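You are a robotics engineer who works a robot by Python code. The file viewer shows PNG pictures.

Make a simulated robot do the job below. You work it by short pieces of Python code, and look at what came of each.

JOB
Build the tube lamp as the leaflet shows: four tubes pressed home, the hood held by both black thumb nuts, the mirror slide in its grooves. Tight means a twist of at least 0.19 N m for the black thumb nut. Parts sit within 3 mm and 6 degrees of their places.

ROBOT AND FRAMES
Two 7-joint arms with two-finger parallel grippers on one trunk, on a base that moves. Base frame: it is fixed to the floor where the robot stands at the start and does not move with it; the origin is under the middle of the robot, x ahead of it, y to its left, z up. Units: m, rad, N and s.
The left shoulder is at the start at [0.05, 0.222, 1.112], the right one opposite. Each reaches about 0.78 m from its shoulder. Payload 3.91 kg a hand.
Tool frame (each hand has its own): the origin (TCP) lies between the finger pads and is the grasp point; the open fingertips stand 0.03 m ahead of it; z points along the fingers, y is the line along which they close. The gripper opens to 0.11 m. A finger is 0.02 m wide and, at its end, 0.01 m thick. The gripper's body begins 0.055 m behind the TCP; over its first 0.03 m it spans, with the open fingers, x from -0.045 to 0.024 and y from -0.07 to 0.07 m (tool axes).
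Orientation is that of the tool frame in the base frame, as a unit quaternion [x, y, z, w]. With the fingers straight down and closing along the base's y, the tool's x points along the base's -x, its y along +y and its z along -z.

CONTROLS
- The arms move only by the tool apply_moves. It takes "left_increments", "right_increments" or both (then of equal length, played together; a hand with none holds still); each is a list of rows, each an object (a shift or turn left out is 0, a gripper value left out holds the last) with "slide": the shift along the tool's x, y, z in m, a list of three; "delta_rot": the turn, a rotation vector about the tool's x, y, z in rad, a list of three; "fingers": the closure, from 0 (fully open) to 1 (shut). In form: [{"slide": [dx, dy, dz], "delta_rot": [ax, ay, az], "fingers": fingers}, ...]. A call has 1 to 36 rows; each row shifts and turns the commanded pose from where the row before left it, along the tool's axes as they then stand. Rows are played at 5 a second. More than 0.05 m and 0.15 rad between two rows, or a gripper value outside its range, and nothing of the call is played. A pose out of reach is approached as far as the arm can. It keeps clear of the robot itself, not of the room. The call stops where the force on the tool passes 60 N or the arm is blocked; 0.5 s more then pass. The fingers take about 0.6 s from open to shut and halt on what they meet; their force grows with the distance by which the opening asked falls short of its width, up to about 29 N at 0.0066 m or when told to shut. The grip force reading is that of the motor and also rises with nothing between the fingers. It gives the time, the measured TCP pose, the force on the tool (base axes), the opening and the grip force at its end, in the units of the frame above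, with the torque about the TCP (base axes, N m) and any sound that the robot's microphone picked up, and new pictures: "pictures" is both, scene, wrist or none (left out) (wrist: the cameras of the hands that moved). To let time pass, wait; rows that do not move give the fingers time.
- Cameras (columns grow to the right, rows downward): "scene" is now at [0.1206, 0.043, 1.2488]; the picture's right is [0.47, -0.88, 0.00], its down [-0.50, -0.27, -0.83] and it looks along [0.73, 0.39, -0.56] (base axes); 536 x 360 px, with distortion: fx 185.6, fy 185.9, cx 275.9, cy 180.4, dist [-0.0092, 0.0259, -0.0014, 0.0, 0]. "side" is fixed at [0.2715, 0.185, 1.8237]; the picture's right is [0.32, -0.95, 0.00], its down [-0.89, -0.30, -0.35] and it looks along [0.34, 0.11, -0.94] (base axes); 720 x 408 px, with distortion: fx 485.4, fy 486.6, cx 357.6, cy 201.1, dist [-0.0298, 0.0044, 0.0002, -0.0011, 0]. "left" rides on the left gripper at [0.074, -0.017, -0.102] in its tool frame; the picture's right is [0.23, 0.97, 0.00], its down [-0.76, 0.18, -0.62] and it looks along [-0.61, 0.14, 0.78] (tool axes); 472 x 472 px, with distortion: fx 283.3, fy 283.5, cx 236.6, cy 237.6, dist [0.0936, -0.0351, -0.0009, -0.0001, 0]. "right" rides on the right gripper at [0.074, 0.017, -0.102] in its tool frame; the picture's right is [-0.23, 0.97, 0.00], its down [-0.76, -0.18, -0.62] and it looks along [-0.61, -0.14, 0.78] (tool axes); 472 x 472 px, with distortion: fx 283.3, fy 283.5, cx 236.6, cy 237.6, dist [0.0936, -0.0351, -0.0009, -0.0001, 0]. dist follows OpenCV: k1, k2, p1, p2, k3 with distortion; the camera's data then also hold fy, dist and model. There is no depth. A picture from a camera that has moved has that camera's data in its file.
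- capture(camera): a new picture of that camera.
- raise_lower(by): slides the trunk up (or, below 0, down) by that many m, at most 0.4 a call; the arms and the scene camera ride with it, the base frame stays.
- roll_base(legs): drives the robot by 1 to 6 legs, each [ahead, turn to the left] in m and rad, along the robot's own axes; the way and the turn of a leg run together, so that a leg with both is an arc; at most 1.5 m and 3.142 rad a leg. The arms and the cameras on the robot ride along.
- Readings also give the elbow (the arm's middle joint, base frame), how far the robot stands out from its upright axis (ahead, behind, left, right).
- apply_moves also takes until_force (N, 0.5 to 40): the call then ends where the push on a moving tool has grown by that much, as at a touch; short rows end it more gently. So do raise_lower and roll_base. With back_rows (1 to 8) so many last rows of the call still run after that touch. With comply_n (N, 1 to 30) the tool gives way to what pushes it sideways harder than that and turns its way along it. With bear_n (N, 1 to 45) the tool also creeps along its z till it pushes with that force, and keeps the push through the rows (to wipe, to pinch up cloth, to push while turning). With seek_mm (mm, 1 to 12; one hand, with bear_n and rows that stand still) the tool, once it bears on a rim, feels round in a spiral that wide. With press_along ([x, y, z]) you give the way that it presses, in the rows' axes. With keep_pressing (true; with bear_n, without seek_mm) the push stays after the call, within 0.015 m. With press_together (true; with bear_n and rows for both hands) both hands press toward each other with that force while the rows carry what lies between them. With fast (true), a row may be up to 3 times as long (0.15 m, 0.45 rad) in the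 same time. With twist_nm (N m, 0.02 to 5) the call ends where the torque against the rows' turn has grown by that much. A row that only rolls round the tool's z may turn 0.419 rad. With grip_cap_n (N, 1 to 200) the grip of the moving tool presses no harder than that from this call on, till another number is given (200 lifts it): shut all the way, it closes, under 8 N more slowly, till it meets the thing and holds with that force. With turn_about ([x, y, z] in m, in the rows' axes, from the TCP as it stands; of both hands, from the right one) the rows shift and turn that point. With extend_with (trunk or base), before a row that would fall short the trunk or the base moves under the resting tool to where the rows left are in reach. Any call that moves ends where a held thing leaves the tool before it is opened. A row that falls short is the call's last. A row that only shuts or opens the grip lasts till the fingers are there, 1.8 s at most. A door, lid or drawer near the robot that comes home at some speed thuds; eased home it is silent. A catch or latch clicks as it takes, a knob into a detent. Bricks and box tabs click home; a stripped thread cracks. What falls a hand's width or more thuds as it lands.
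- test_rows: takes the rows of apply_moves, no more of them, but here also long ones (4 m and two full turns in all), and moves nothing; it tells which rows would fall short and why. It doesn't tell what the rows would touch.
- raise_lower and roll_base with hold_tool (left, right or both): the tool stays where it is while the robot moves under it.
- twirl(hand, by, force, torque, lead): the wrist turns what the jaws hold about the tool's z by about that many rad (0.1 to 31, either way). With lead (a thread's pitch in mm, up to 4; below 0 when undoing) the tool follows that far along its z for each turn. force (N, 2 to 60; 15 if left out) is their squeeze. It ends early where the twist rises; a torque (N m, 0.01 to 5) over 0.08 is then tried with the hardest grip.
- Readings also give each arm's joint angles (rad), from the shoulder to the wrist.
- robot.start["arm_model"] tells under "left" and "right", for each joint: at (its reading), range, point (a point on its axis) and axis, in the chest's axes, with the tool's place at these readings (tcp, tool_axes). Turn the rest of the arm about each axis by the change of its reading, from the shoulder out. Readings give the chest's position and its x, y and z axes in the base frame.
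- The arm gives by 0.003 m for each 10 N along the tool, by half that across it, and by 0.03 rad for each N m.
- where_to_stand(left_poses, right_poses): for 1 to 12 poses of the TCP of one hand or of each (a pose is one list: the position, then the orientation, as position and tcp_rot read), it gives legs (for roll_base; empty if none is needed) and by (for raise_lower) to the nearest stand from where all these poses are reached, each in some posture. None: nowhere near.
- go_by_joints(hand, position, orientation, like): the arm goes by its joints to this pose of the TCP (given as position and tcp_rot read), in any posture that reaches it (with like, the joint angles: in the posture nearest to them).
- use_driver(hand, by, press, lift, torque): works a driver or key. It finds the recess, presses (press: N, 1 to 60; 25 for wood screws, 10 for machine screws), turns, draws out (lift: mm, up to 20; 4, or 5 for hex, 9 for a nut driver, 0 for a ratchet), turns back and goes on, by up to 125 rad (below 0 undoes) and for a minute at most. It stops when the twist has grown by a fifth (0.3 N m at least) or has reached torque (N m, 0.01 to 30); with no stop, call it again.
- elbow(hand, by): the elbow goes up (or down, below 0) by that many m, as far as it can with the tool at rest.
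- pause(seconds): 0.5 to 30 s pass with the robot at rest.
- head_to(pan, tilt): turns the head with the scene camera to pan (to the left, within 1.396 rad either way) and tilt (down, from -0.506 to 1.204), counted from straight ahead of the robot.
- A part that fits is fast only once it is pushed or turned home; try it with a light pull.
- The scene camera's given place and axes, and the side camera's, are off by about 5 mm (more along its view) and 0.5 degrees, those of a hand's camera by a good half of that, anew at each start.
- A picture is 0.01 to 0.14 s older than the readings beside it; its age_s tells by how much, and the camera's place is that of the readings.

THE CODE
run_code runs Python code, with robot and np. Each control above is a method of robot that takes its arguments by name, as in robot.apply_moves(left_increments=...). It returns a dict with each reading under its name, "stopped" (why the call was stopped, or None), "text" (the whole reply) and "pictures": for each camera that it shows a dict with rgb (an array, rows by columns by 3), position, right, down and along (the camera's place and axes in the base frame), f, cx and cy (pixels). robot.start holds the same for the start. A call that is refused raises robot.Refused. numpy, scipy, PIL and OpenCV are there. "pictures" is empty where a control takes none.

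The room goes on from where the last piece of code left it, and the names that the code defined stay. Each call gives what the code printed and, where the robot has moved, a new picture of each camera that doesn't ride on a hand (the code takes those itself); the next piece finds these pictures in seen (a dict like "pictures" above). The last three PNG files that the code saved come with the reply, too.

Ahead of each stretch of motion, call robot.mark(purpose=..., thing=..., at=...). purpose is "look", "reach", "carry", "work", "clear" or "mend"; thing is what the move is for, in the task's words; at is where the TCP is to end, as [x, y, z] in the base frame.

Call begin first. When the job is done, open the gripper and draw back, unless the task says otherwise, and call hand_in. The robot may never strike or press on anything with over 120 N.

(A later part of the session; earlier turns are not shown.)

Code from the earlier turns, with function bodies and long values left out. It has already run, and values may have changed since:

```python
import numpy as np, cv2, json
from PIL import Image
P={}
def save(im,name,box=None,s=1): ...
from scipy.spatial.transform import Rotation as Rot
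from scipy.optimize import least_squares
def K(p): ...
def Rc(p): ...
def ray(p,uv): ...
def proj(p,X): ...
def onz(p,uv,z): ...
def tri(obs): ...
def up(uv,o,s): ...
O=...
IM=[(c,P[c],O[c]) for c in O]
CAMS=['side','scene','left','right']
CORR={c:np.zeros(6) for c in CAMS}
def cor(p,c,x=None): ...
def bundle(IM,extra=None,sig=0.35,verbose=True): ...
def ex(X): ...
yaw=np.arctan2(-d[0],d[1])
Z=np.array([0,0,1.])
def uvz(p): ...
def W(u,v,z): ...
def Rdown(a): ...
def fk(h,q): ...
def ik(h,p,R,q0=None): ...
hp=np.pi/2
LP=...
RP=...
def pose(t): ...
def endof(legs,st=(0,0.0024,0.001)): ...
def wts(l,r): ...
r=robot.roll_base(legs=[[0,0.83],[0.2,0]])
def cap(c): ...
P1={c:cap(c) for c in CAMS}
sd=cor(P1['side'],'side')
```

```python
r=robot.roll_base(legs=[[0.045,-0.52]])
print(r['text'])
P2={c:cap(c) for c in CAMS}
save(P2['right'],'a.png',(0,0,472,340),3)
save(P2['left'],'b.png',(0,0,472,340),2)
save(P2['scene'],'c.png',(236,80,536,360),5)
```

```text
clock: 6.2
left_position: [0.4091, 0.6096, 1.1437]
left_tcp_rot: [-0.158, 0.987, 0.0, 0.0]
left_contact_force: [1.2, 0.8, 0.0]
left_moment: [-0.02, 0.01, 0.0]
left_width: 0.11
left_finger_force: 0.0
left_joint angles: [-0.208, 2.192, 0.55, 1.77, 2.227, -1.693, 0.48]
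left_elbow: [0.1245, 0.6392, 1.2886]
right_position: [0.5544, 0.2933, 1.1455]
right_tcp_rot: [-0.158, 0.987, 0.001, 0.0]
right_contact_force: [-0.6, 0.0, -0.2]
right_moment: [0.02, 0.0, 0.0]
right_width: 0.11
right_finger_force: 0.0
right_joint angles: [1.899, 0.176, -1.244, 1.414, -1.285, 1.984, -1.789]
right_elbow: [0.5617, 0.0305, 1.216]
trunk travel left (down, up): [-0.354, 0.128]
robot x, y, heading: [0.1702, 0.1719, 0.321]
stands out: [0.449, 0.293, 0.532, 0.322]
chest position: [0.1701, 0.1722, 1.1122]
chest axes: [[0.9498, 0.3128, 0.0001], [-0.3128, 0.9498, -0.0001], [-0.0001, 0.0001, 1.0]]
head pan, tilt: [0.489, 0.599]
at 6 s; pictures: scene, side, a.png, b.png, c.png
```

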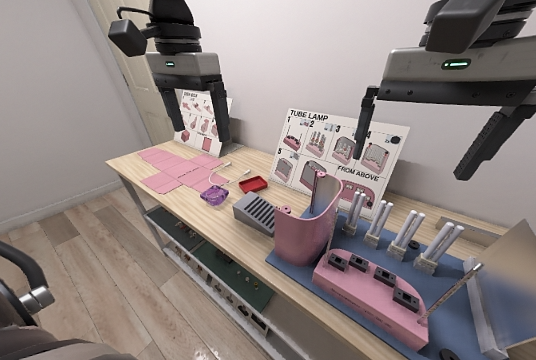

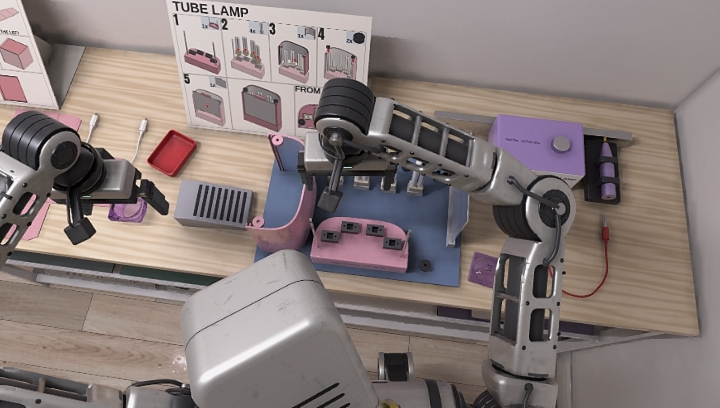

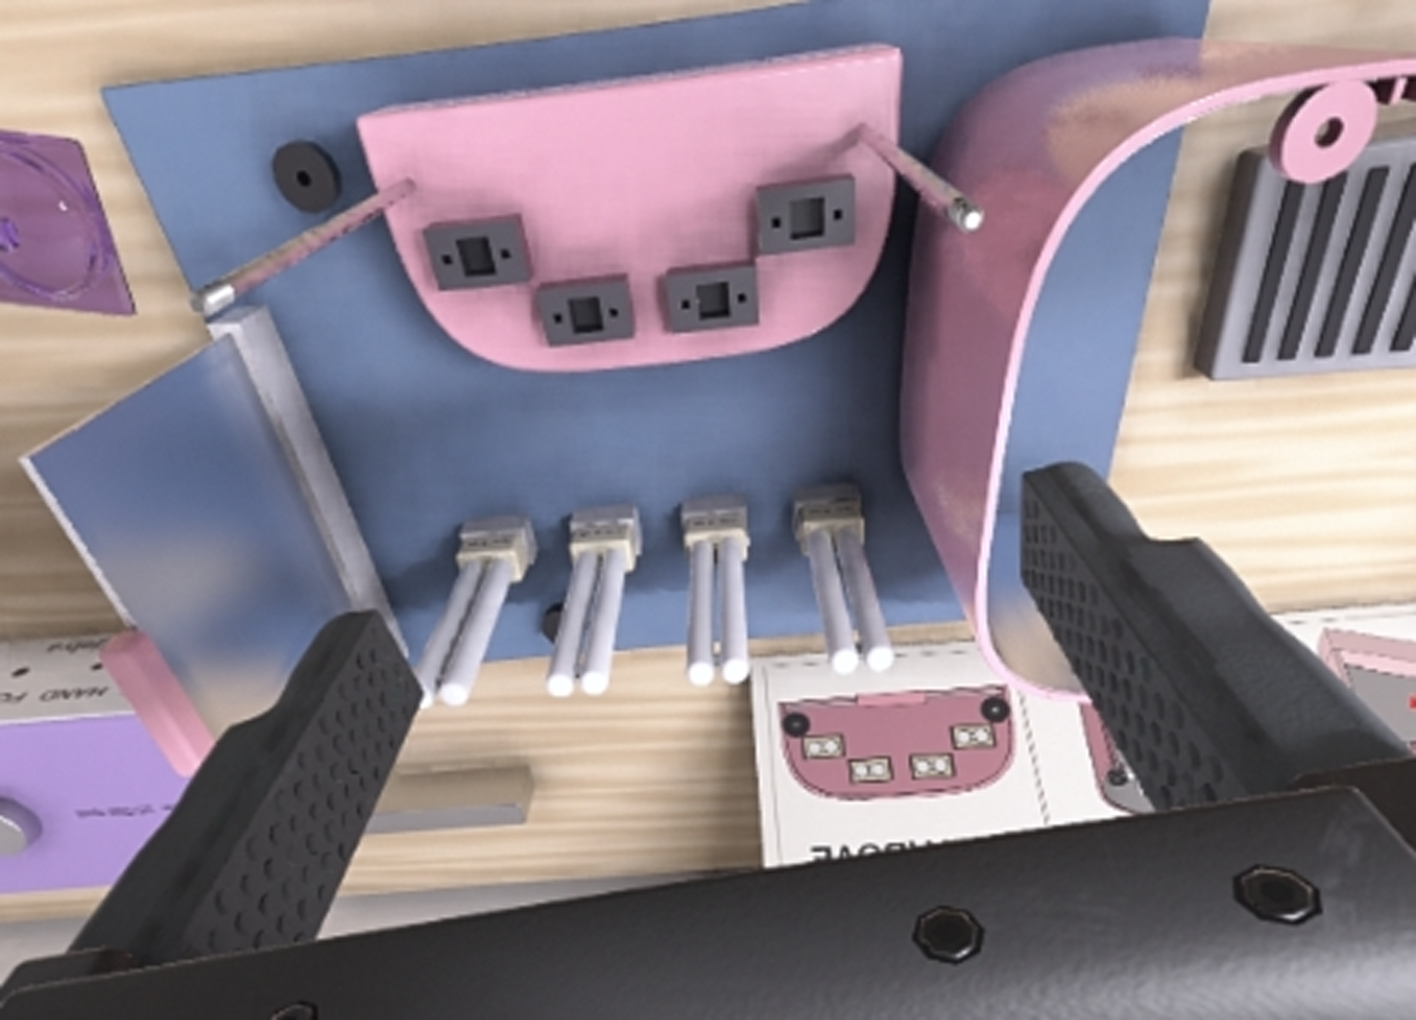

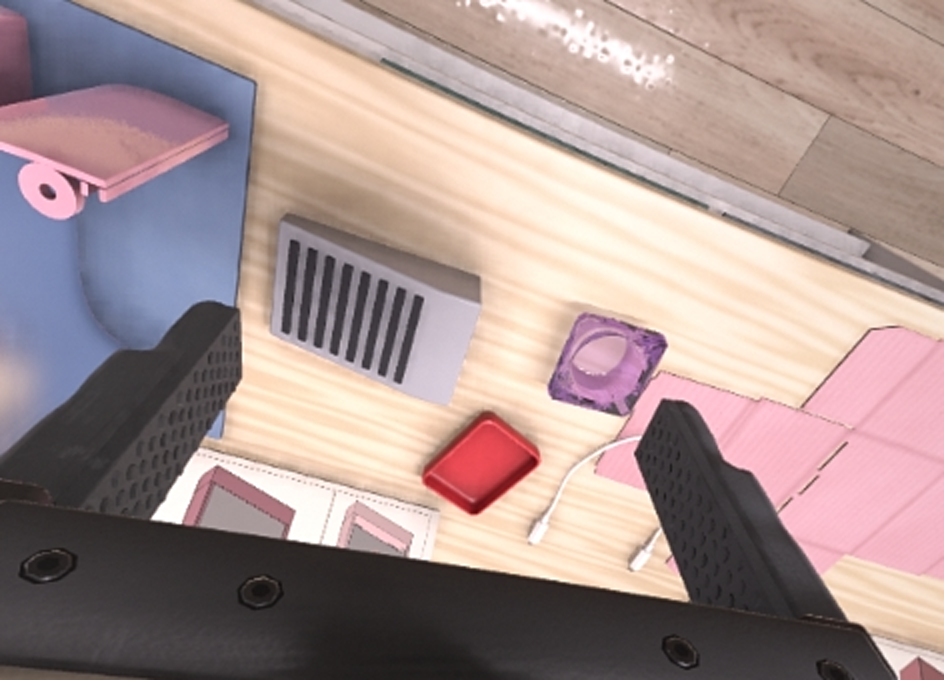

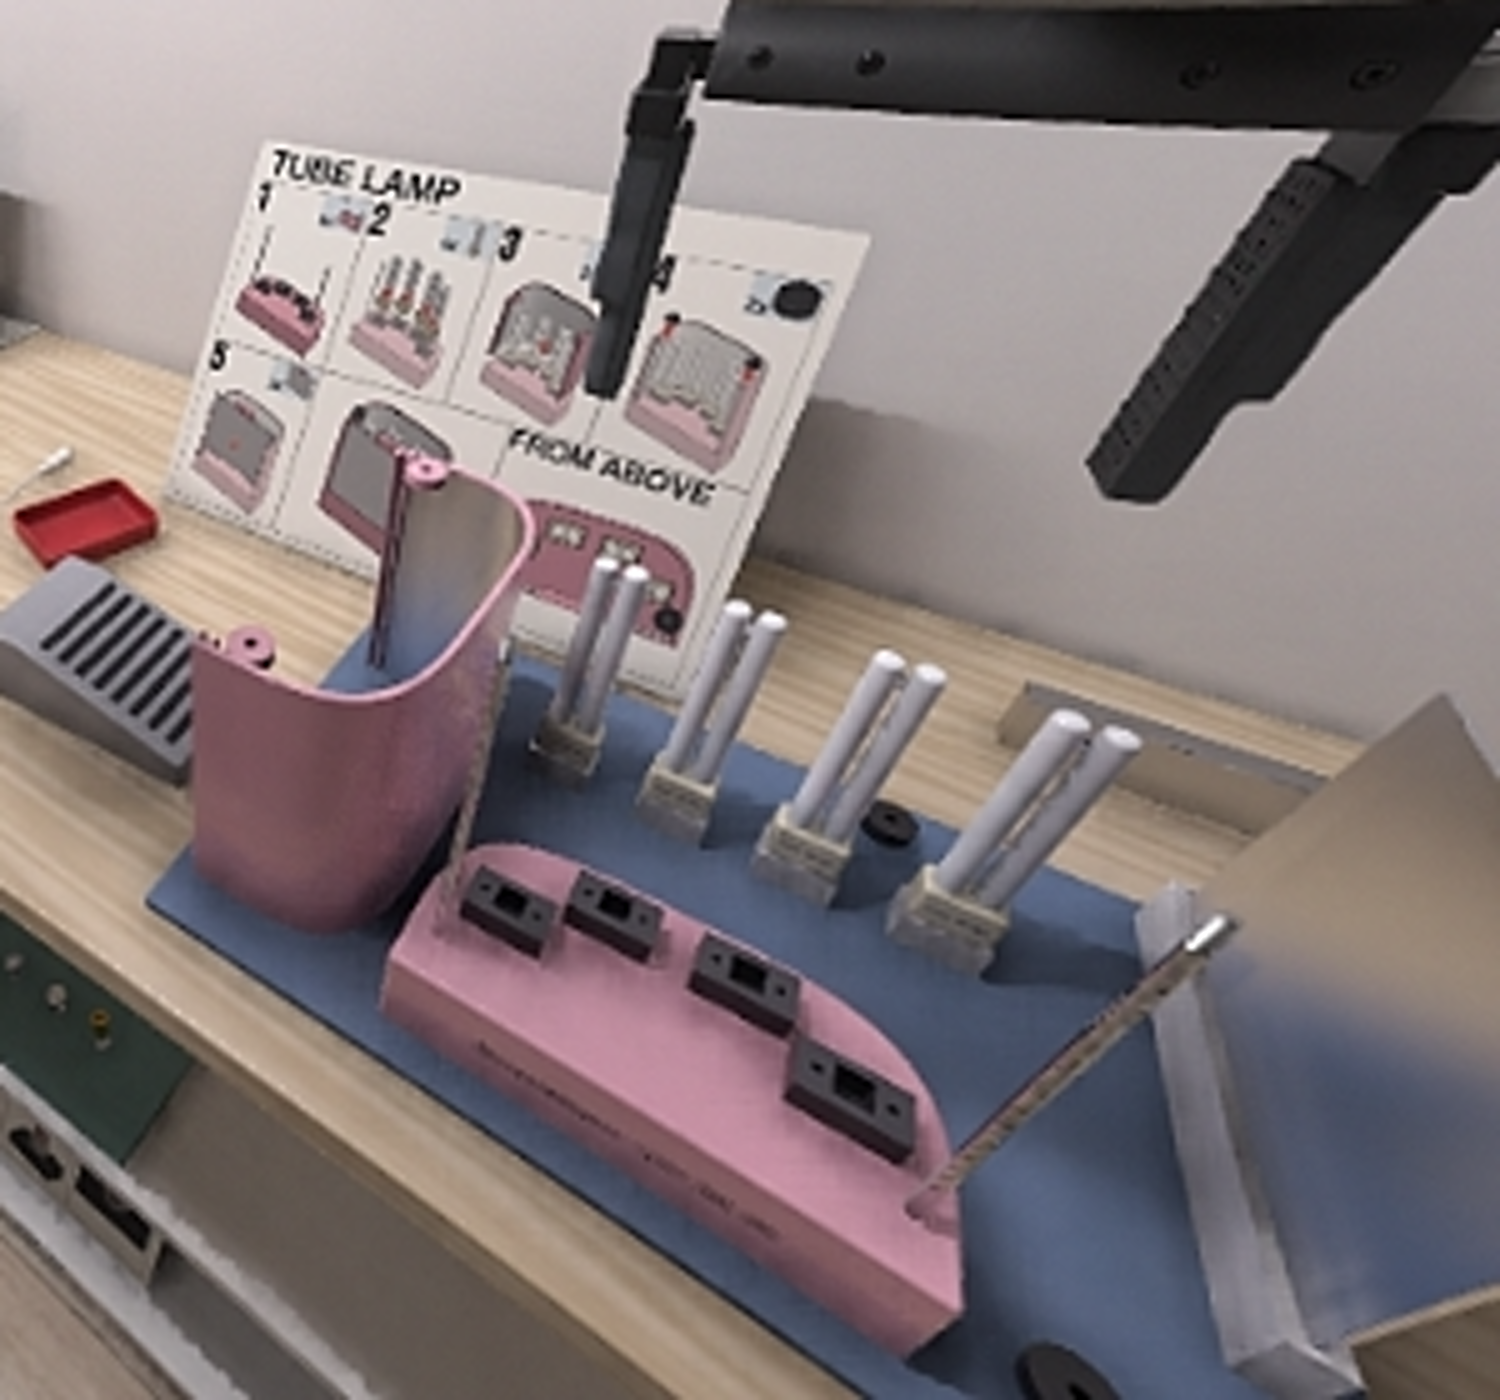

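```python
def blob(p,uv,dark=True,rad=2.2):
    g=p['rgb'].astype(float).mean(2); u,v=uv
    n=int(np.ceil(rad))+1; x0,y0=int(round(u)),int(round(v))
    ys,xs=np.mgrid[y0-n:y0+n+1,x0-n:x0+n+1]; m=np.hypot(xs-u,ys-v)<=rad+.3
    xs,ys=xs[m],ys[m]; I=g[ys,xs]
    f=lambda x: x[2]+x[3]*np.exp(-((xs-x[0])**2+(ys-x[1])**2)/(2*x[4]**2))-I
    s=least_squares(f,[u,v,np.median(I),(I.min() if dark else I.max())-np.median(I),1.0])
    return s.x[:2] if np.hypot(*(s.x[:2]-uv))<1.2 else np.array(uv)
def mk(p,d,o,s):
    ob={k:up(v,o,s) for k,v in d.items()}
    for k in ob:
        if k[0] in 'pn': ob[k]=blob(p,ob[k])
    return ob
IM.append(('right',P1['right'],mk(P1['right'],dict(p3b=(28,314),p3a=(96,341),p2b=(175,373),p2a=(236,397),p1b=(281,359),rLt=(187,520),rLb=(381,331),eN=(586,562),eF=(459,857),mL=(716,352),bL=(430,296),t2b=(42,702),t2a=(83,714)),(0,0),3)))
IM.append(('right',P2['right'],mk(P2['right'],dict(p4b=(446,260),p4a=(506,253),p3b=(557,318),p3a=(614,312),p2b=(685,304),p2a=(742,298),p1b=(776,221),p1a=(837,214),nB=(303,177),mR=(103,89),bR=(357,118),bL=(902,53),rRb=(412,186),rLb=(860,131),rLt=(970,218),rRt=(200,302),eN=(1328,130),t1a=(880,657),t1b=(845,660),t2a=(735,671),t2b=(701,673),t3a=(594,683),t3b=(560,685),t4a=(453,692),slN=(24,461)),(0,0),3)))
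IM.append(('scene',P2['scene'],mk(P2['scene'],dict(p1a=(486,887),p1b=(537,915),p2a=(588,892),p2b=(645,919),p3a=(717,957),p3b=(783,990),p4a=(818,1067),p4b=(893,1108),eF=(427,467),eN=(251,642),mL=(147,903),bL=(387,958),bR=(962,1310),rRb=(916,1209),rRt=(1226,922),rLb=(442,930),nA=(891,818),t1a=(606,564),t1b=(637,573),t2a=(738,608),t2b=(772,621),t3a=(890,658),t3b=(931,673),t4a=(1071,720),t4b=(1121,738),slF=(1446,694)),(236,80),5)))
IM.append(('left',P2['left'],mk(P2['left'],dict(eN=(48,190),mL=(257,80)),(0,0),2)))
IM.append(('scene',P1['scene'],mk(P1['scene'],dict(eF=(566,498),eN=(291,615),mL=(40,828),p1a=(543,1022),p1b=(638,1101),p2a=(753,1123),p2b=(884,1228),rLt=(793,741),rLb=(450,1033),bL=(320,1075)),(350,100),5)))
O['side'].update(mk(P['side'],dict(p1a=(507,719),p1b=(573,726),p2a=(626,665),p2b=(693,672),p3a=(777,683),p3b=(843,690),p4a=(880,763),p4b=(947,771),slF=(1385,101),slN=(1366,640),nA=(1001,300),nB=(1110,900)),(240,115),6))
O['left'].update(mk(P['left'],dict(p1a=(716,403),p1b=(629,401),p2a=(577,474),p2b=(490,471),p3a=(380,469),p3b=(292,467),p4a=(213,387)),(90,140),6))
O['right'].update(mk(P['right'],dict(p4a=(878,526),p3b=(953,587),p3a=(1068,550)),(270,80),6))
def bundle(IM,extra=None,sig=0.3,pn=.0006,an=.0008,verbose=True):
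    from scipy.sparse import lil_matrix
    keys=sorted({k for _,_,o in IM for k in o}); keys=[k for k in keys if sum(k in o for _,_,o in IM)>1]
    X0=np.array([tri([(cor(p,c),o[k]) for c,p,o in IM if k in o])[0] for k in keys]); n=len(IM); b=24+6*n
    def f(x):
        r=[];X=dict(zip(keys,x[b:].reshape(-1,3)))
        for j,(c,p,o) in enumerate(IM):
            i=CAMS.index(c); e=x[24+6*j:30+6*j]; q=cor(p,c,x[6*i:6*i+6]+e); ks=[k for k in o if k in X]
            sg=np.array([sig*(.6 if k[0] in 'pn' else 1.3) for k in ks])[:,None]
            if ks: r.append(((proj(q,np.array([X[k] for k in ks]))-np.array([o[k] for k in ks]))/sg).ravel())
            r.append(e/np.array([pn]*3+[an]*3))
        for i,c in enumerate(CAMS):
            s=np.array([.003,.003,.005,.005,.005,.005])*(1 if i<2 else .55)
            r.append(x[6*i:6*i+6]/s)
        if extra: r.append(np.array(extra(X)))
        return np.concatenate(r)
    s=least_squares(f,np.r_[np.concatenate([CORR[c] for c in CAMS]),np.zeros(6*n),X0.ravel()],loss='soft_l1',f_scale=2,x_scale=0.001,max_nfev=25)
    for i,c in enumerate(CAMS): CORR[c]=s.x[6*i:6*i+6]
    X=dict(zip(keys,s.x[b:].reshape(-1,3))); E=s.x[24:b].reshape(-1,6)
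    sd_=np.sqrt(np.diag(np.linalg.inv(s.jac.T@s.jac)))
    if verbose:
        print('rms',np.sqrt(np.mean(s.fun**2))); 
        for i,c in enumerate(CAMS): print(c,CORR[c],sd_[6*i:6*i+6])
        print(E); print('sd pt',sd_[b:b+3])
    return X,E
def ex2(X):
    r=ex(X)
    for i in '1234':
        r+=list(((X['p'+i+'a']+X['p'+i+'b'])/2-X['s'+i])/.0003)+[(X['p'+i+k][2]-X['p1a'][2])/.0001 for k in 'ab']
    r.append((X['slF'][2]-X['slN'][2])/.001); r.append((X['nA'][2]-X['nB'][2])/.0003)
    return r
X,E=bundle(IM,ex2)
for k in X: print(k,uvz(X[k]))
d=X['p1a']-X['p4b']; print(np.degrees(np.arctan2(-d[0],d[1])))
for h in ('left','right'):
  for rd,pp in ((robot.start,P),(r,P2)):
    Rt=Rot.from_quat(rd[h+'_tcp_rot']); print(h,Rt.inv().apply(pp[h]['position']-np.array(rd[h+'_position'])),Rt.inv().apply(pp[h]['along']),rd[h+'_tcp_rot'])
print(cap('right')['position'],P2['right']['position'])
```

```text
rms 1.7593610263539645
side [ 0.0024 -0.0042  0.0014  0.0036  0.0016  0.0057] [0.0021 0.0023 0.0022 0.0024 0.0023 0.0019]
scene [ 0.0023  0.0023  0.0047 -0.0003 -0.0025  0.0062] [0.0012 0.0016 0.0014 0.0017 0.0019 0.0017]
left [ 0.002   0.0014 -0.0042 -0.0004  0.003   0.0033] [0.0012 0.0013 0.0018 0.002  0.0023 0.0018]
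right [ 0.0014 -0.0019  0.0005 -0.0021  0.0008 -0.0007] [0.001  0.0012 0.0018 0.0018 0.0015 0.0014]
[[ 0.0001 -0.0001  0.      0.0001  0.      0.0001]
 [ 0.      0.0001 -0.0002 -0.0001  0.0001  0.0003]
 [ 0.0008  0.0008  0.     -0.0002  0.0007  0.0003]
 [-0.0002  0.0001 -0.     -0.0001 -0.     -0.0002]
 [ 0.0005 -0.0002 -0.0003 -0.0001 -0.0001  0.0001]
 [-0.0001 -0.0001  0.0004  0.      0.0002 -0.    ]
 [-0.     -0.0002  0.0003  0.0002 -0.0001 -0.0003]
 [-0.0005 -0.0005 -0.0002  0.0002 -0.0004 -0.0001]
 [ 0.0001  0.0001 -0.     -0.0001 -0.0001  0.0001]]
sd pt [0.0015 0.0011 0.0023]
bL [0.5458 0.2548 0.8528]
bR [0.5448 0.0558 0.8544]
eF [0.7419 0.3395 0.9719]
eN [0.57   0.3442 0.9719]
mL [0.53   0.3791 0.8017]
mR [ 0.5297 -0.0603  0.8017]
nA [0.7914 0.0724 0.8185]
nB [0.5639 0.0141 0.8186]
p1a [0.5897 0.2302 0.8697]
p1b [0.5896 0.2072 0.8697]
p2a [0.6137 0.192  0.8697]
p2b [0.6136 0.169  0.8697]
p3a [0.6135 0.1399 0.8697]
p3b [0.6135 0.1169 0.8697]
p4a [0.5894 0.1018 0.8697]
p4b [0.5892 0.0788 0.8697]
rLb [0.5669 0.2401 0.8556]
rLt [0.5666 0.2407 1.0312]
rRb [0.5668 0.0684 0.8545]
rRt [0.5658 0.0685 1.0315]
s1 [0.5897 0.2187 0.8698]
s2 [0.6137 0.1805 0.8698]
s3 [0.6135 0.1283 0.8697]
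s4 [0.5893 0.0904 0.8698]
slF [ 0.8041 -0.0406  0.9732]
slN [ 0.6164 -0.0411  0.9735]
t1a [0.7343 0.2369 0.9557]
t1b [0.7346 0.2225 0.9557]
t2a [0.7347 0.1768 0.9555]
t2b [0.7342 0.1623 0.9556]
t3a [0.7348 0.1169 0.9557]
t3b [0.7344 0.1023 0.9557]
t4a [0.7336 0.0567 0.9558]
t4b [0.7341 0.0421 0.9557]
11.063443193180658
left [ 0.0749 -0.0169 -0.1005] [-0.6068  0.1415  0.7821] [0.0, 1.0, 0.0, 0.0]
left [ 0.0734 -0.0167 -0.1024] [-0.6077  0.1433  0.7811] [-0.158, 0.987, 0.0, 0.0]
right [ 0.0731  0.0176 -0.1037] [-0.6049 -0.1433  0.7832] [-0.001, 1.0, 0.0, 0.0]
right [ 0.0724  0.0169 -0.1027] [-0.6052 -0.1422  0.7833] [-0.158, 0.987, 0.001, 0.0]
[0.4804 0.2866 1.2482] [0.4804 0.2866 1.2482]
at 6 s; pictures: none, as the robot has not moved
```

```python
def resid(th=0.8):
    for j,(c,p,o) in enumerate(IM):
        q=cor(p,c,CORR[c]+E[j])
        for k in list(o):
            if k in X:
                e=proj(q,X[k])[0]-o[k]
                if np.hypot(*e)>th: print(j,c,k,e.round(1))
resid()
save(P2['right'],'a.png',(130,150,310,245),8)
save(P2['right'],'b.png',(110,30,310,130),8)
save(P2['scene'],'c.png',(330,180,480,290),10)
```

```text
0 side bL [-0.9 -0.1]
4 right rLt [ 0.4 -0.9]
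5 right bL [-0.3 -1.1]
6 scene rRb [-1.3  0.2]
6 scene rLb [-0.5  0.7]
8 scene rLb [-0.3  1. ]
8 scene bL [  8.5 -10.2]
at 6 s; pictures: a.png, b.png, c.png
```

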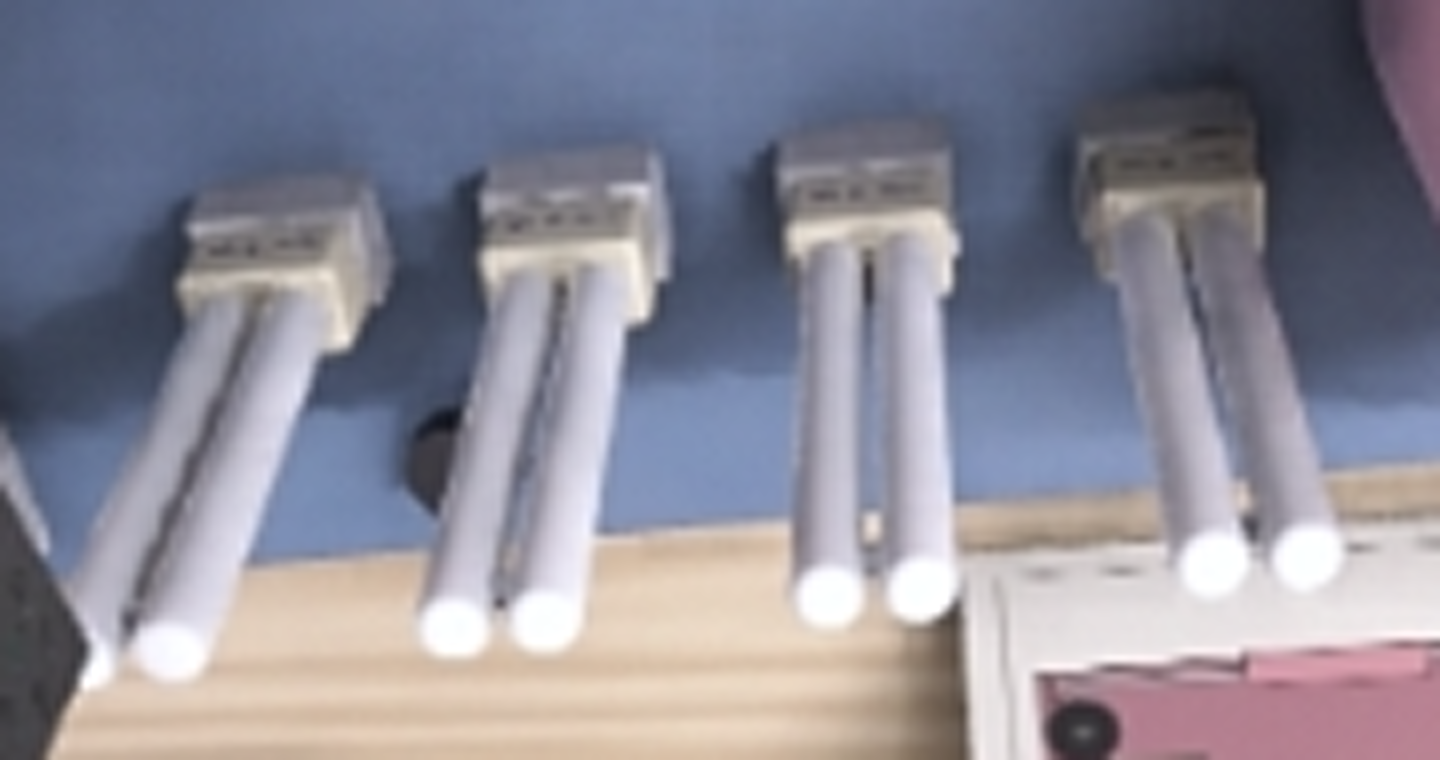

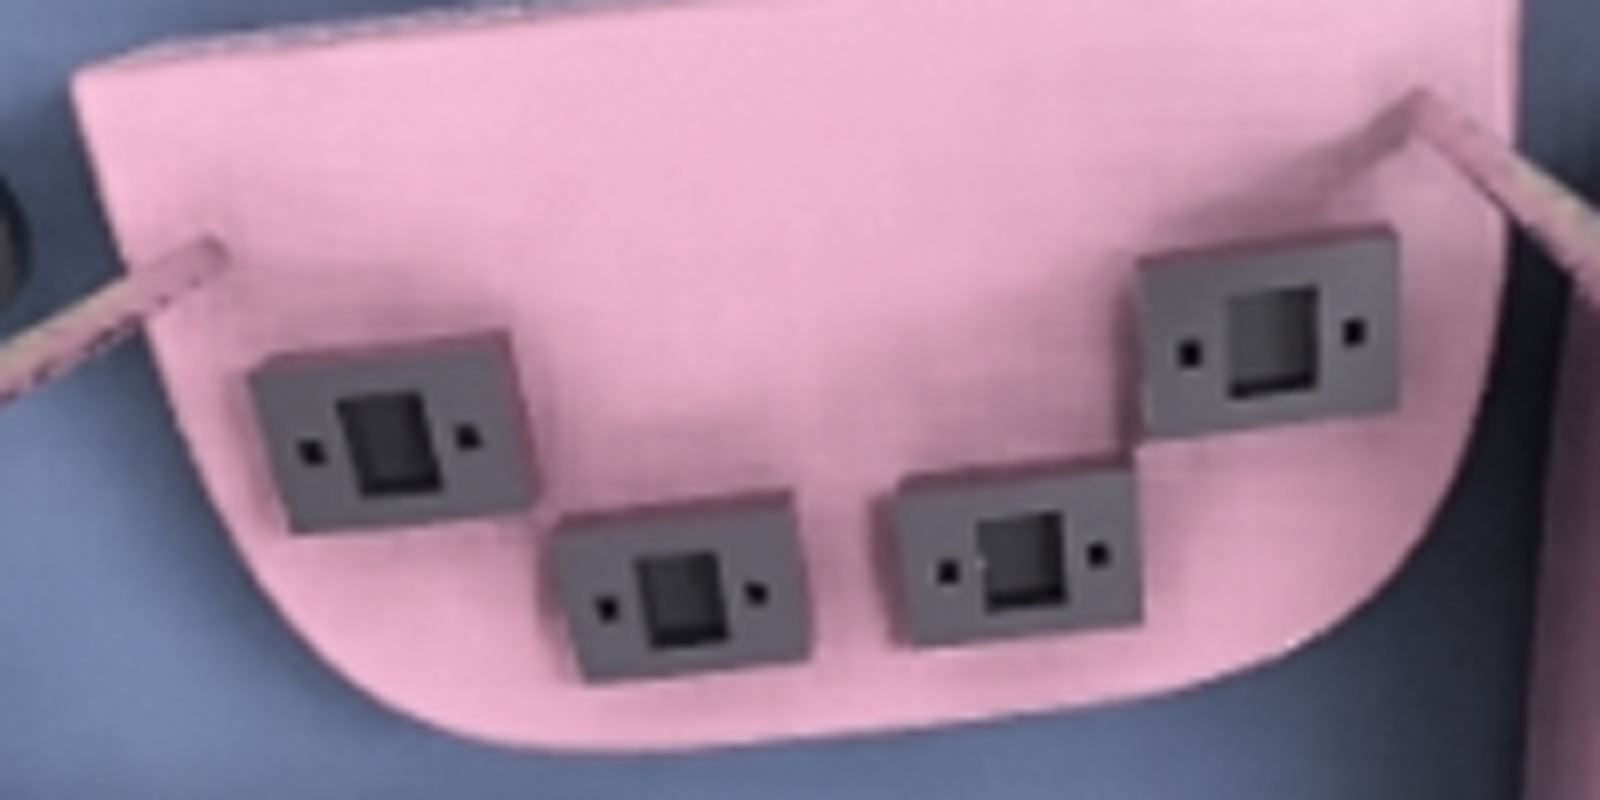

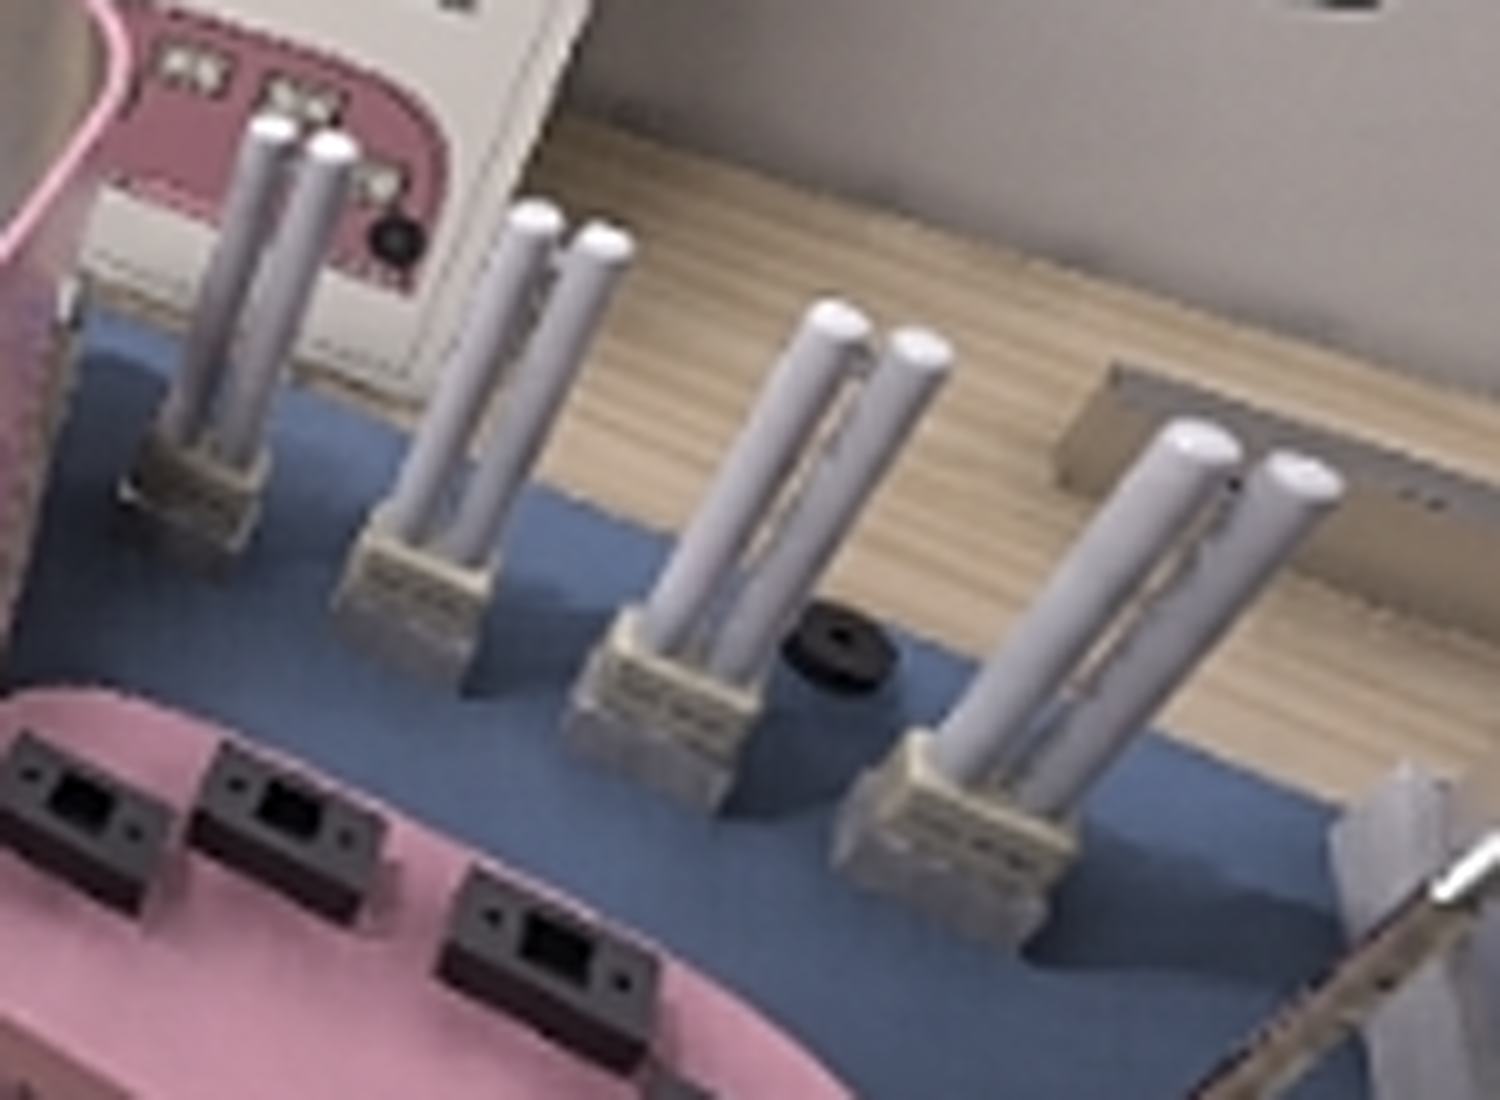

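```python
del IM[8][2]['bL']
X,E=bundle(IM,ex2,verbose=False)
d=X['p1a']-X['p4b']+X['rLt']-X['rRt']+X['t1a']-X['t4b']; yaw=np.arctan2(-d[0],d[1]); print(np.degrees(yaw))
U=np.array([np.cos(yaw),np.sin(yaw),0]);V=np.array([-np.sin(yaw),np.cos(yaw),0])
for k in X:
    if k[0]!='p': print(k,uvz(X[k]))
from scipy.spatial.transform import Slerp
LAST=r
def meas(h,rd=None):
    rd=rd or LAST; return np.array(rd[h+'_position'],float),Rot.from_quat(rd[h+'_tcp_rot'])
CMD={h:meas(h) for h in ('left','right')}
FING={'left':0.,'right':0.}
def fo(w): return float(np.clip(1-w/0.11,0,1))
def path(h,pts,R1=None,step=0.03,rad=0.03,rs=(0,1),n=None,dyaw=None):
    p0,R0=CMD[h]; pts=[p0]+[np.array(p,float) for p in pts]; dense=[p0]
    for i in range(1,len(pts)-1):
        a,b,c=pts[i-1:i+2]; la,lc=np.linalg.norm(a-b),np.linalg.norm(c-b); q=min(rad,la/2,lc/2)
        A=b+(a-b)/la*q; Cc=b+(c-b)/lc*q
        dense+=[(1-t)**2*A+2*t*(1-t)*b+t*t*Cc for t in np.linspace(0,1,9)]
    dense=np.array(dense+[pts[-1]]); s=np.r_[0,np.cumsum(np.linalg.norm(np.diff(dense,axis=0),axis=1)+1e-9)]
    R1=R0 if R1 is None else R1
    Ry=Rot.from_rotvec([0,0,dyaw or 0]); rv=(R1*(Ry*R0).inv()).as_rotvec(); ang=np.linalg.norm(rv+[0,0,dyaw or 0])
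    if n is None: n=int(max(2,np.ceil(s[-1]/step*1.25),np.ceil(ang/0.14*1.25/(rs[1]-rs[0]))))
    t=np.linspace(0,1,n+1)[1:]; a=.2
    e=np.where(t<a,t*t/(2*a),np.where(t>1-a,1-a-(1-t)**2/(2*a),t-a/2))/(1-a)
    out=[]
    for x in e:
        w=np.clip((x-rs[0])/(rs[1]-rs[0]),0,1)
        out.append((np.array([np.interp(x*s[-1],s,dense[:,k]) for k in range(3)]),Rot.from_rotvec(rv*w)*Rot.from_rotvec([0,0,(dyaw or 0)*w])*R0))
    return out
def rows(h,poses,f=None):
    p,R=CMD[h]; out=[]
    for i,(p2,R2) in enumerate(poses):
        row=dict(slide=[float(x) for x in R.inv().apply(p2-p)],delta_rot=[float(x) for x in (R.inv()*R2).as_rotvec()])
        if f is not None: row['fingers']=float(f[i] if hasattr(f,'__len__') else FING[h]+(f-FING[h])*min(1,(i+1)/max(1,.6*len(poses))))
        out.append(row); p,R=p2,R2
    return out
def ori(R): return np.degrees((Rot.from_rotvec([0,0,-yaw])*R*Rdown(0).inv()).as_euler('zyx'))
def show(r,hs):
    for h in hs:
        p,R=meas(h,r); print(h,'uvz',uvz(p),'cmd',uvz(CMD[h][0]),'ori',ori(R).round(2),ori(CMD[h][1]).round(2),'\n  F',uvz(np.array(r[h+'_contact_force'])).round(1),'M',uvz(np.array(r[h+'_moment'])).round(2),'w',r[h+'_width'],'g',r[h+'_finger_force'],'elb',uvz(np.array(r[h+'_elbow'])).round(3),'q',r[h+'_joint angles'])
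    print('stopped:',r['stopped'],{k:v for k,v in r.items() if k not in robot.start},'t',r['clock'])
def play(ps,fs={},**kw):
    global LAST
    r=robot.apply_moves(**{h+'_increments':rows(h,ps[h],fs.get(h)) for h in ps},**kw); LAST=r
    for h in ps:
        CMD[h]=ps[h][-1] if not(r['stopped'] or 'bear_n' in kw or 'comply_n' in kw) else meas(h,r)
        f=fs.get(h)
        if f is not None: FING[h]=f[-1] if hasattr(f,'__len__') else f
    show(r,ps); return r
def go(h,pts,R1=None,f=None,step=0.03,rad=0.03,rs=(0,1),n=None,dyaw=None,**kw):
    return play({h:path(h,pts,R1,step,rad,rs,n,dyaw)},{h:f},**kw)
RT=Rdown(yaw-hp)
t4=(X['t4a']+X['t4b'])/2
robot.mark(purpose='reach',thing='tube',at=list(t4-Z*.013))
r=go('right',[t4+Z*.12,t4+Z*.045],RT,f=fo(.04),rad=.05,rs=(0,.9))
P3={c:cap(c) for c in ['right','scene','side']}
save(P3['right'],'a.png',(0,0,472,340),3)
save(P3['scene'],'b.png',(300,40,536,330),4)
```

```text
11.091315554568908
bL [0.5451 0.2565 0.8537]
bR [0.5446 0.0576 0.8546]
eF [0.741  0.3419 0.9719]
eN [0.5689 0.346  0.9718]
mL [0.5289 0.3808 0.8016]
mR [ 0.5299 -0.0587  0.8017]
nA [0.7912 0.0749 0.8185]
nB [0.5639 0.0159 0.8186]
rLb [0.5662 0.2419 0.8557]
rLt [0.566  0.2426 1.0312]
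rRb [0.5666 0.0702 0.8547]
rRt [0.5657 0.0703 1.0315]
s1 [0.5891 0.2206 0.8697]
s2 [0.6132 0.1824 0.8697]
s3 [0.6132 0.1302 0.8697]
s4 [0.5891 0.0922 0.8697]
slF [ 0.8042 -0.0381  0.9732]
slN [ 0.6166 -0.0392  0.9736]
t1a [0.7337 0.2392 0.9557]
t1b [0.734  0.2248 0.9557]
t2a [0.7342 0.1791 0.9555]
t2b [0.7337 0.1646 0.9556]
t3a [0.7345 0.1192 0.9557]
t3b [0.7342 0.1046 0.9557]
t4a [0.7335 0.059  0.9558]
t4b [0.734  0.0444 0.9557]
right uvz [0.7334 0.0518 1.0018] cmd [0.7337 0.0517 1.0007] ori [-90.06   0.16   0.02] [-90.   0.  -0.] 
  F [-0.1  0.   0.2] M [-0.   -0.02  0.02] w 0.0412 g 0.0 elb [ 0.549 -0.171  1.196] q [1.897, 0.492, -1.829, 1.349, -1.269, 1.541, -0.632]
stopped: None {"right joints allow a turn about the tool's z of": [3.84, -2.269]} t 9.9
at 10 s; pictures: scene, side, a.png, b.png
```

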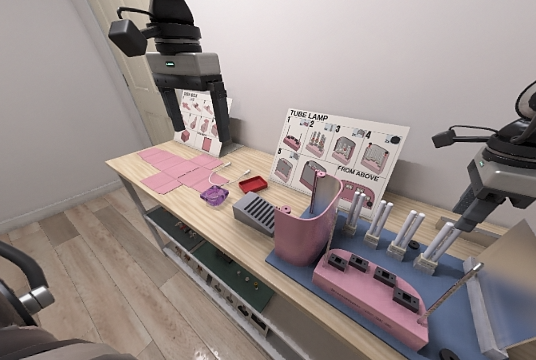

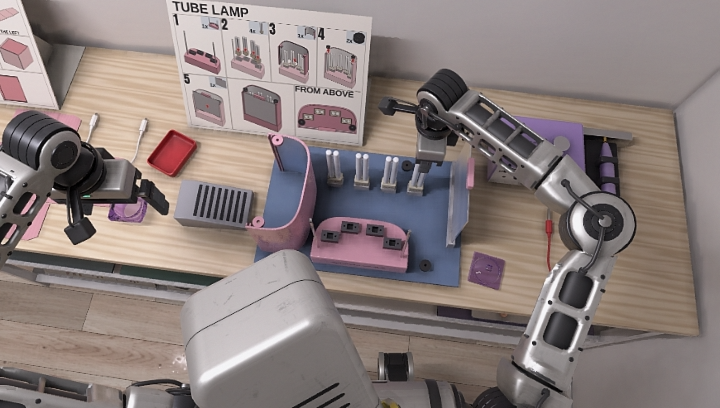

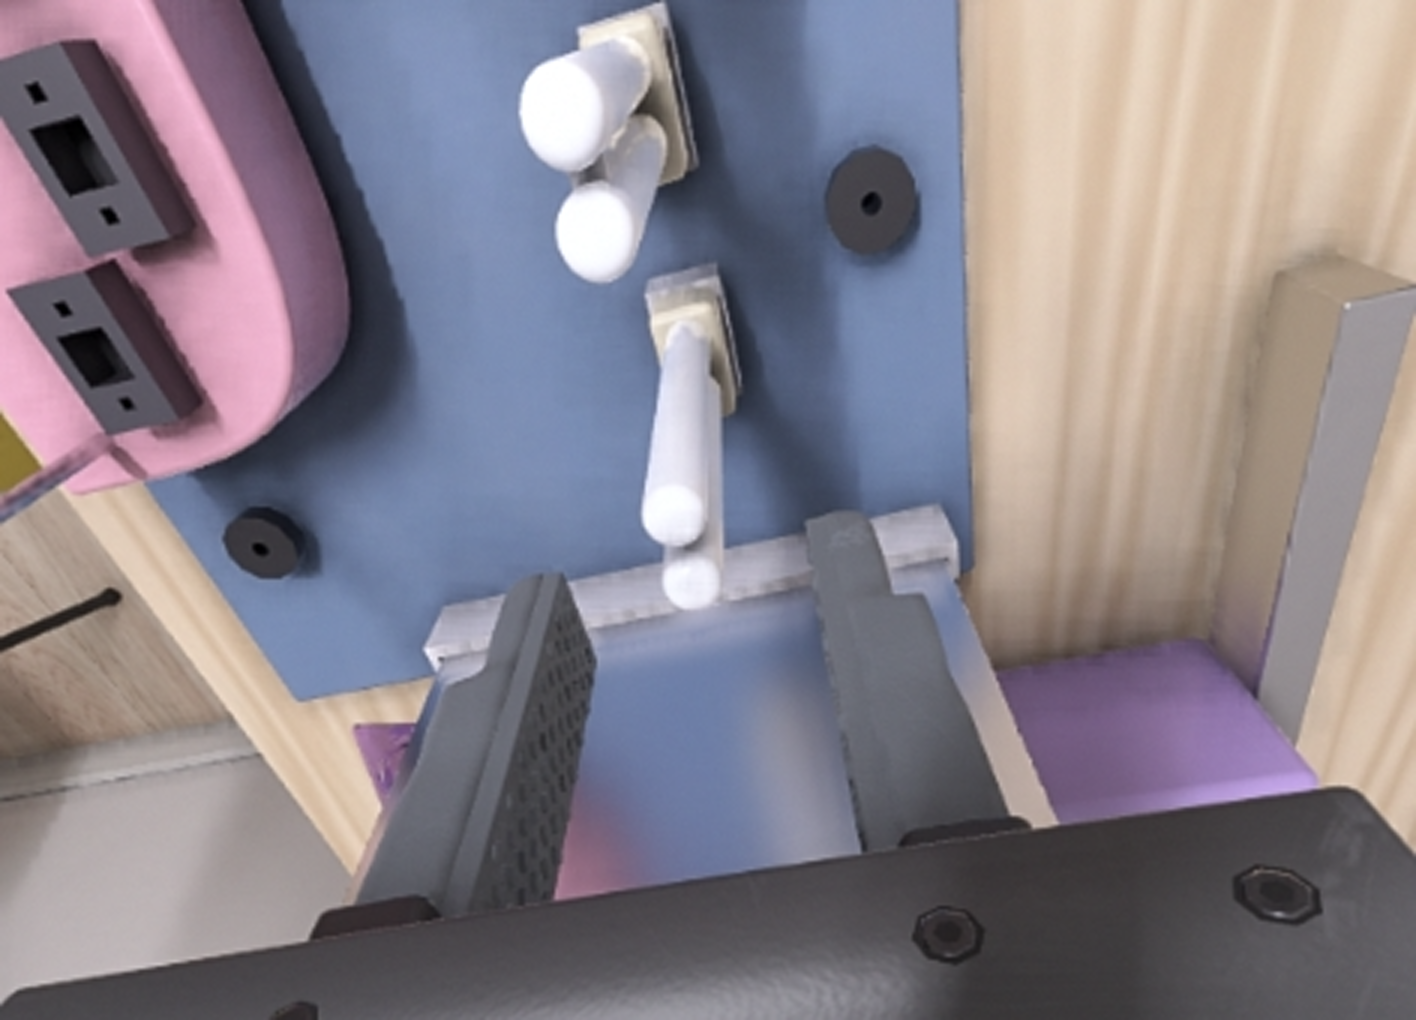

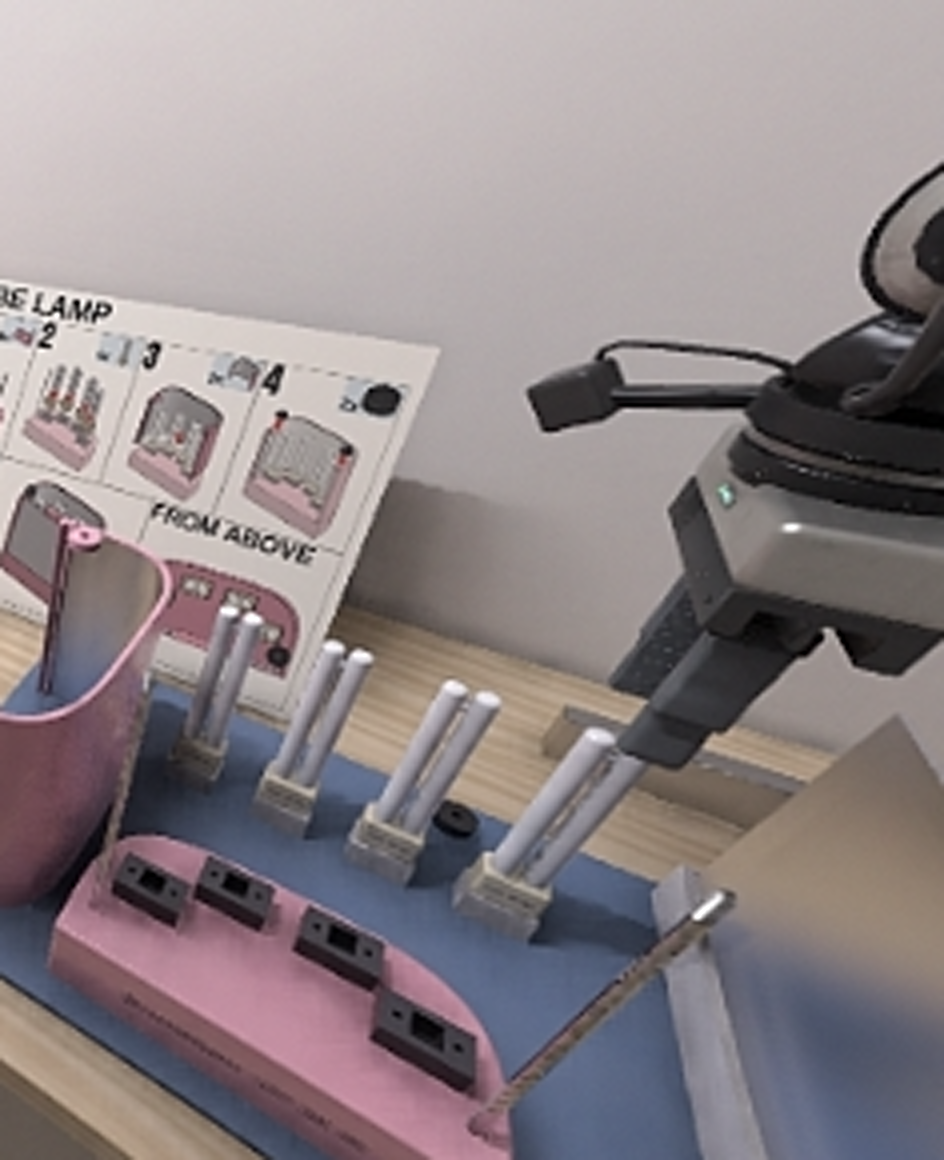

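```python
def mk(p,d,o,s,rad=2.2):
    ob={k:up(v,o,s) for k,v in d.items()}
    for k in ob:
        if k[0] in 'pn': ob[k]=blob(p,ob[k],rad=rad)
    return ob
IM.append(('right',P3['right'],mk(P3['right'],dict(p3a=(36,93),p3b=(109,215),p4a=(62,308),p4b=(126,403),nA=(871,202),nB=(260,548),mR=(299,699),t3a=(561,113),t3b=(594,234),t4a=(673,515),t4b=(691,582)),(0,0),3,5)))
def ex3(X):
    r=ex2(X); r.append((np.linalg.norm(X['rLt']-X['rRt'])-.172)/.0004); r.append((np.linalg.norm(X['t1a']+X['t1b']-X['t4a']-X['t4b'])/2-.18)/.0003); return r
X,E=bundle(IM,ex3); resid()
for k in X:
    if k[0]!='p': print(k,uvz(X[k]))
def draw(p,pts,name,box,s,lines=[]):
    im=p['rgb'][box[1]:box[3],box[0]:box[2]]; im=cv2.resize(np.asarray(im),None,fx=s,fy=s,interpolation=cv2.INTER_CUBIC).copy()
    T=lambda Xs:[tuple(int(round(a)) for a in (uv-np.array(box[:2])+.5)*s-.5) for uv in np.clip(proj(p,np.array(Xs)),-3000,3000)]
    if len(pts):
        for c in T(pts): cv2.drawMarker(im,c,(255,0,0),cv2.MARKER_CROSS,12,1)
    for l in lines: cv2.polylines(im,[np.array(T(l),np.int32)],False,(0,255,0),1,cv2.LINE_AA)
    Image.fromarray(im).save(name)
p,R=meas('right'); q=cor(P3['right'],'right')
print(R.inv().apply(P3['right']['position']-p),R.inv().apply(q['position']-p))
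w=.0412
draw(q,[p+R.apply([sx*.01,sy*w/2,.03]) for sx in (-1,1) for sy in (-1,1)]+[X['t4a'],X['t4b']],'a.png',(140,70,330,270),6,[[X[k],X[k]-Z*.12] for k in ('t4a','t4b')])
```

```text
rms 0.6261882060249027
side [ 0.0014 -0.0034  0.0018  0.0029  0.0017  0.0057] [0.0019 0.002  0.002  0.002  0.002  0.0017]
scene [ 0.001   0.0018  0.0041 -0.0008 -0.0026  0.0063] [0.0009 0.0015 0.0012 0.0016 0.0016 0.0015]
left [ 0.0025  0.0009 -0.0054  0.0006  0.0027  0.0033] [0.0011 0.0012 0.0016 0.002  0.0021 0.0017]
right [ 0.0022 -0.0025 -0.0006 -0.0004  0.0008 -0.001 ] [0.0006 0.0011 0.0014 0.0012 0.0012 0.0012]
[[ 0.0001 -0.0001  0.      0.0001  0.      0.0001]
 [ 0.      0.0001 -0.0001 -0.0001  0.0001  0.0003]
 [ 0.0009  0.0009  0.0001 -0.0003  0.0007  0.0003]
 [-0.0002  0.0002 -0.0001 -0.0002 -0.     -0.0002]
 [ 0.0006  0.     -0.0002 -0.0003 -0.0001  0.0002]
 [-0.0003 -0.0002  0.0001  0.0001 -0.     -0.0001]
 [ 0.      0.      0.0001  0.      0.     -0.0002]
 [-0.0005 -0.0007 -0.0003  0.0003 -0.0005 -0.0001]
 [-0.     -0.      0.0001  0.0001 -0.0002  0.    ]
 [ 0.0002 -0.0002  0.0002  0.0003  0.0002  0.    ]]
sd pt [0.0006 0.0006 0.0018]
0 side bL [-0.9 -0.2]
4 right rLt [ 0.4 -0.9]
5 right bL [-0.2 -1. ]
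6 scene rRb [-1.2  0.2]
6 scene rLb [-0.5  0.6]
8 scene rLb [-0.3  0.9]
bL [0.543  0.2568 0.8555]
bR [0.5425 0.0585 0.8564]
eF [0.7382 0.342  0.9732]
eN [0.5669 0.3461 0.9732]
mL [0.5266 0.3806 0.8041]
mR [ 0.5276 -0.0573  0.8043]
nA [0.7885 0.0756 0.8202]
nB [0.5617 0.017  0.8204]
rLb [0.564  0.2423 0.8575]
rLt [0.564  0.243  1.0323]
rRb [0.5644 0.0711 0.8565]
rRt [0.5638 0.0711 1.0325]
s1 [0.5868 0.221  0.8714]
s2 [0.6108 0.1829 0.8714]
s3 [0.6108 0.1309 0.8714]
s4 [0.5868 0.0931 0.8714]
slF [ 0.8016 -0.037   0.9743]
slN [ 0.6145 -0.0381  0.9747]
t1a [0.7312 0.2397 0.9567]
t1b [0.7315 0.2253 0.9567]
t2a [0.7317 0.1797 0.9566]
t2b [0.7313 0.1652 0.9567]
t3a [0.7318 0.1199 0.9569]
t3b [0.7317 0.1055 0.9568]
t4a [0.7317 0.0597 0.9565]
t4b [0.7316 0.0454 0.9566]
[ 0.0728  0.018  -0.1024] [ 0.0745  0.0206 -0.1014]
at 10 s; pictures: a.png
```

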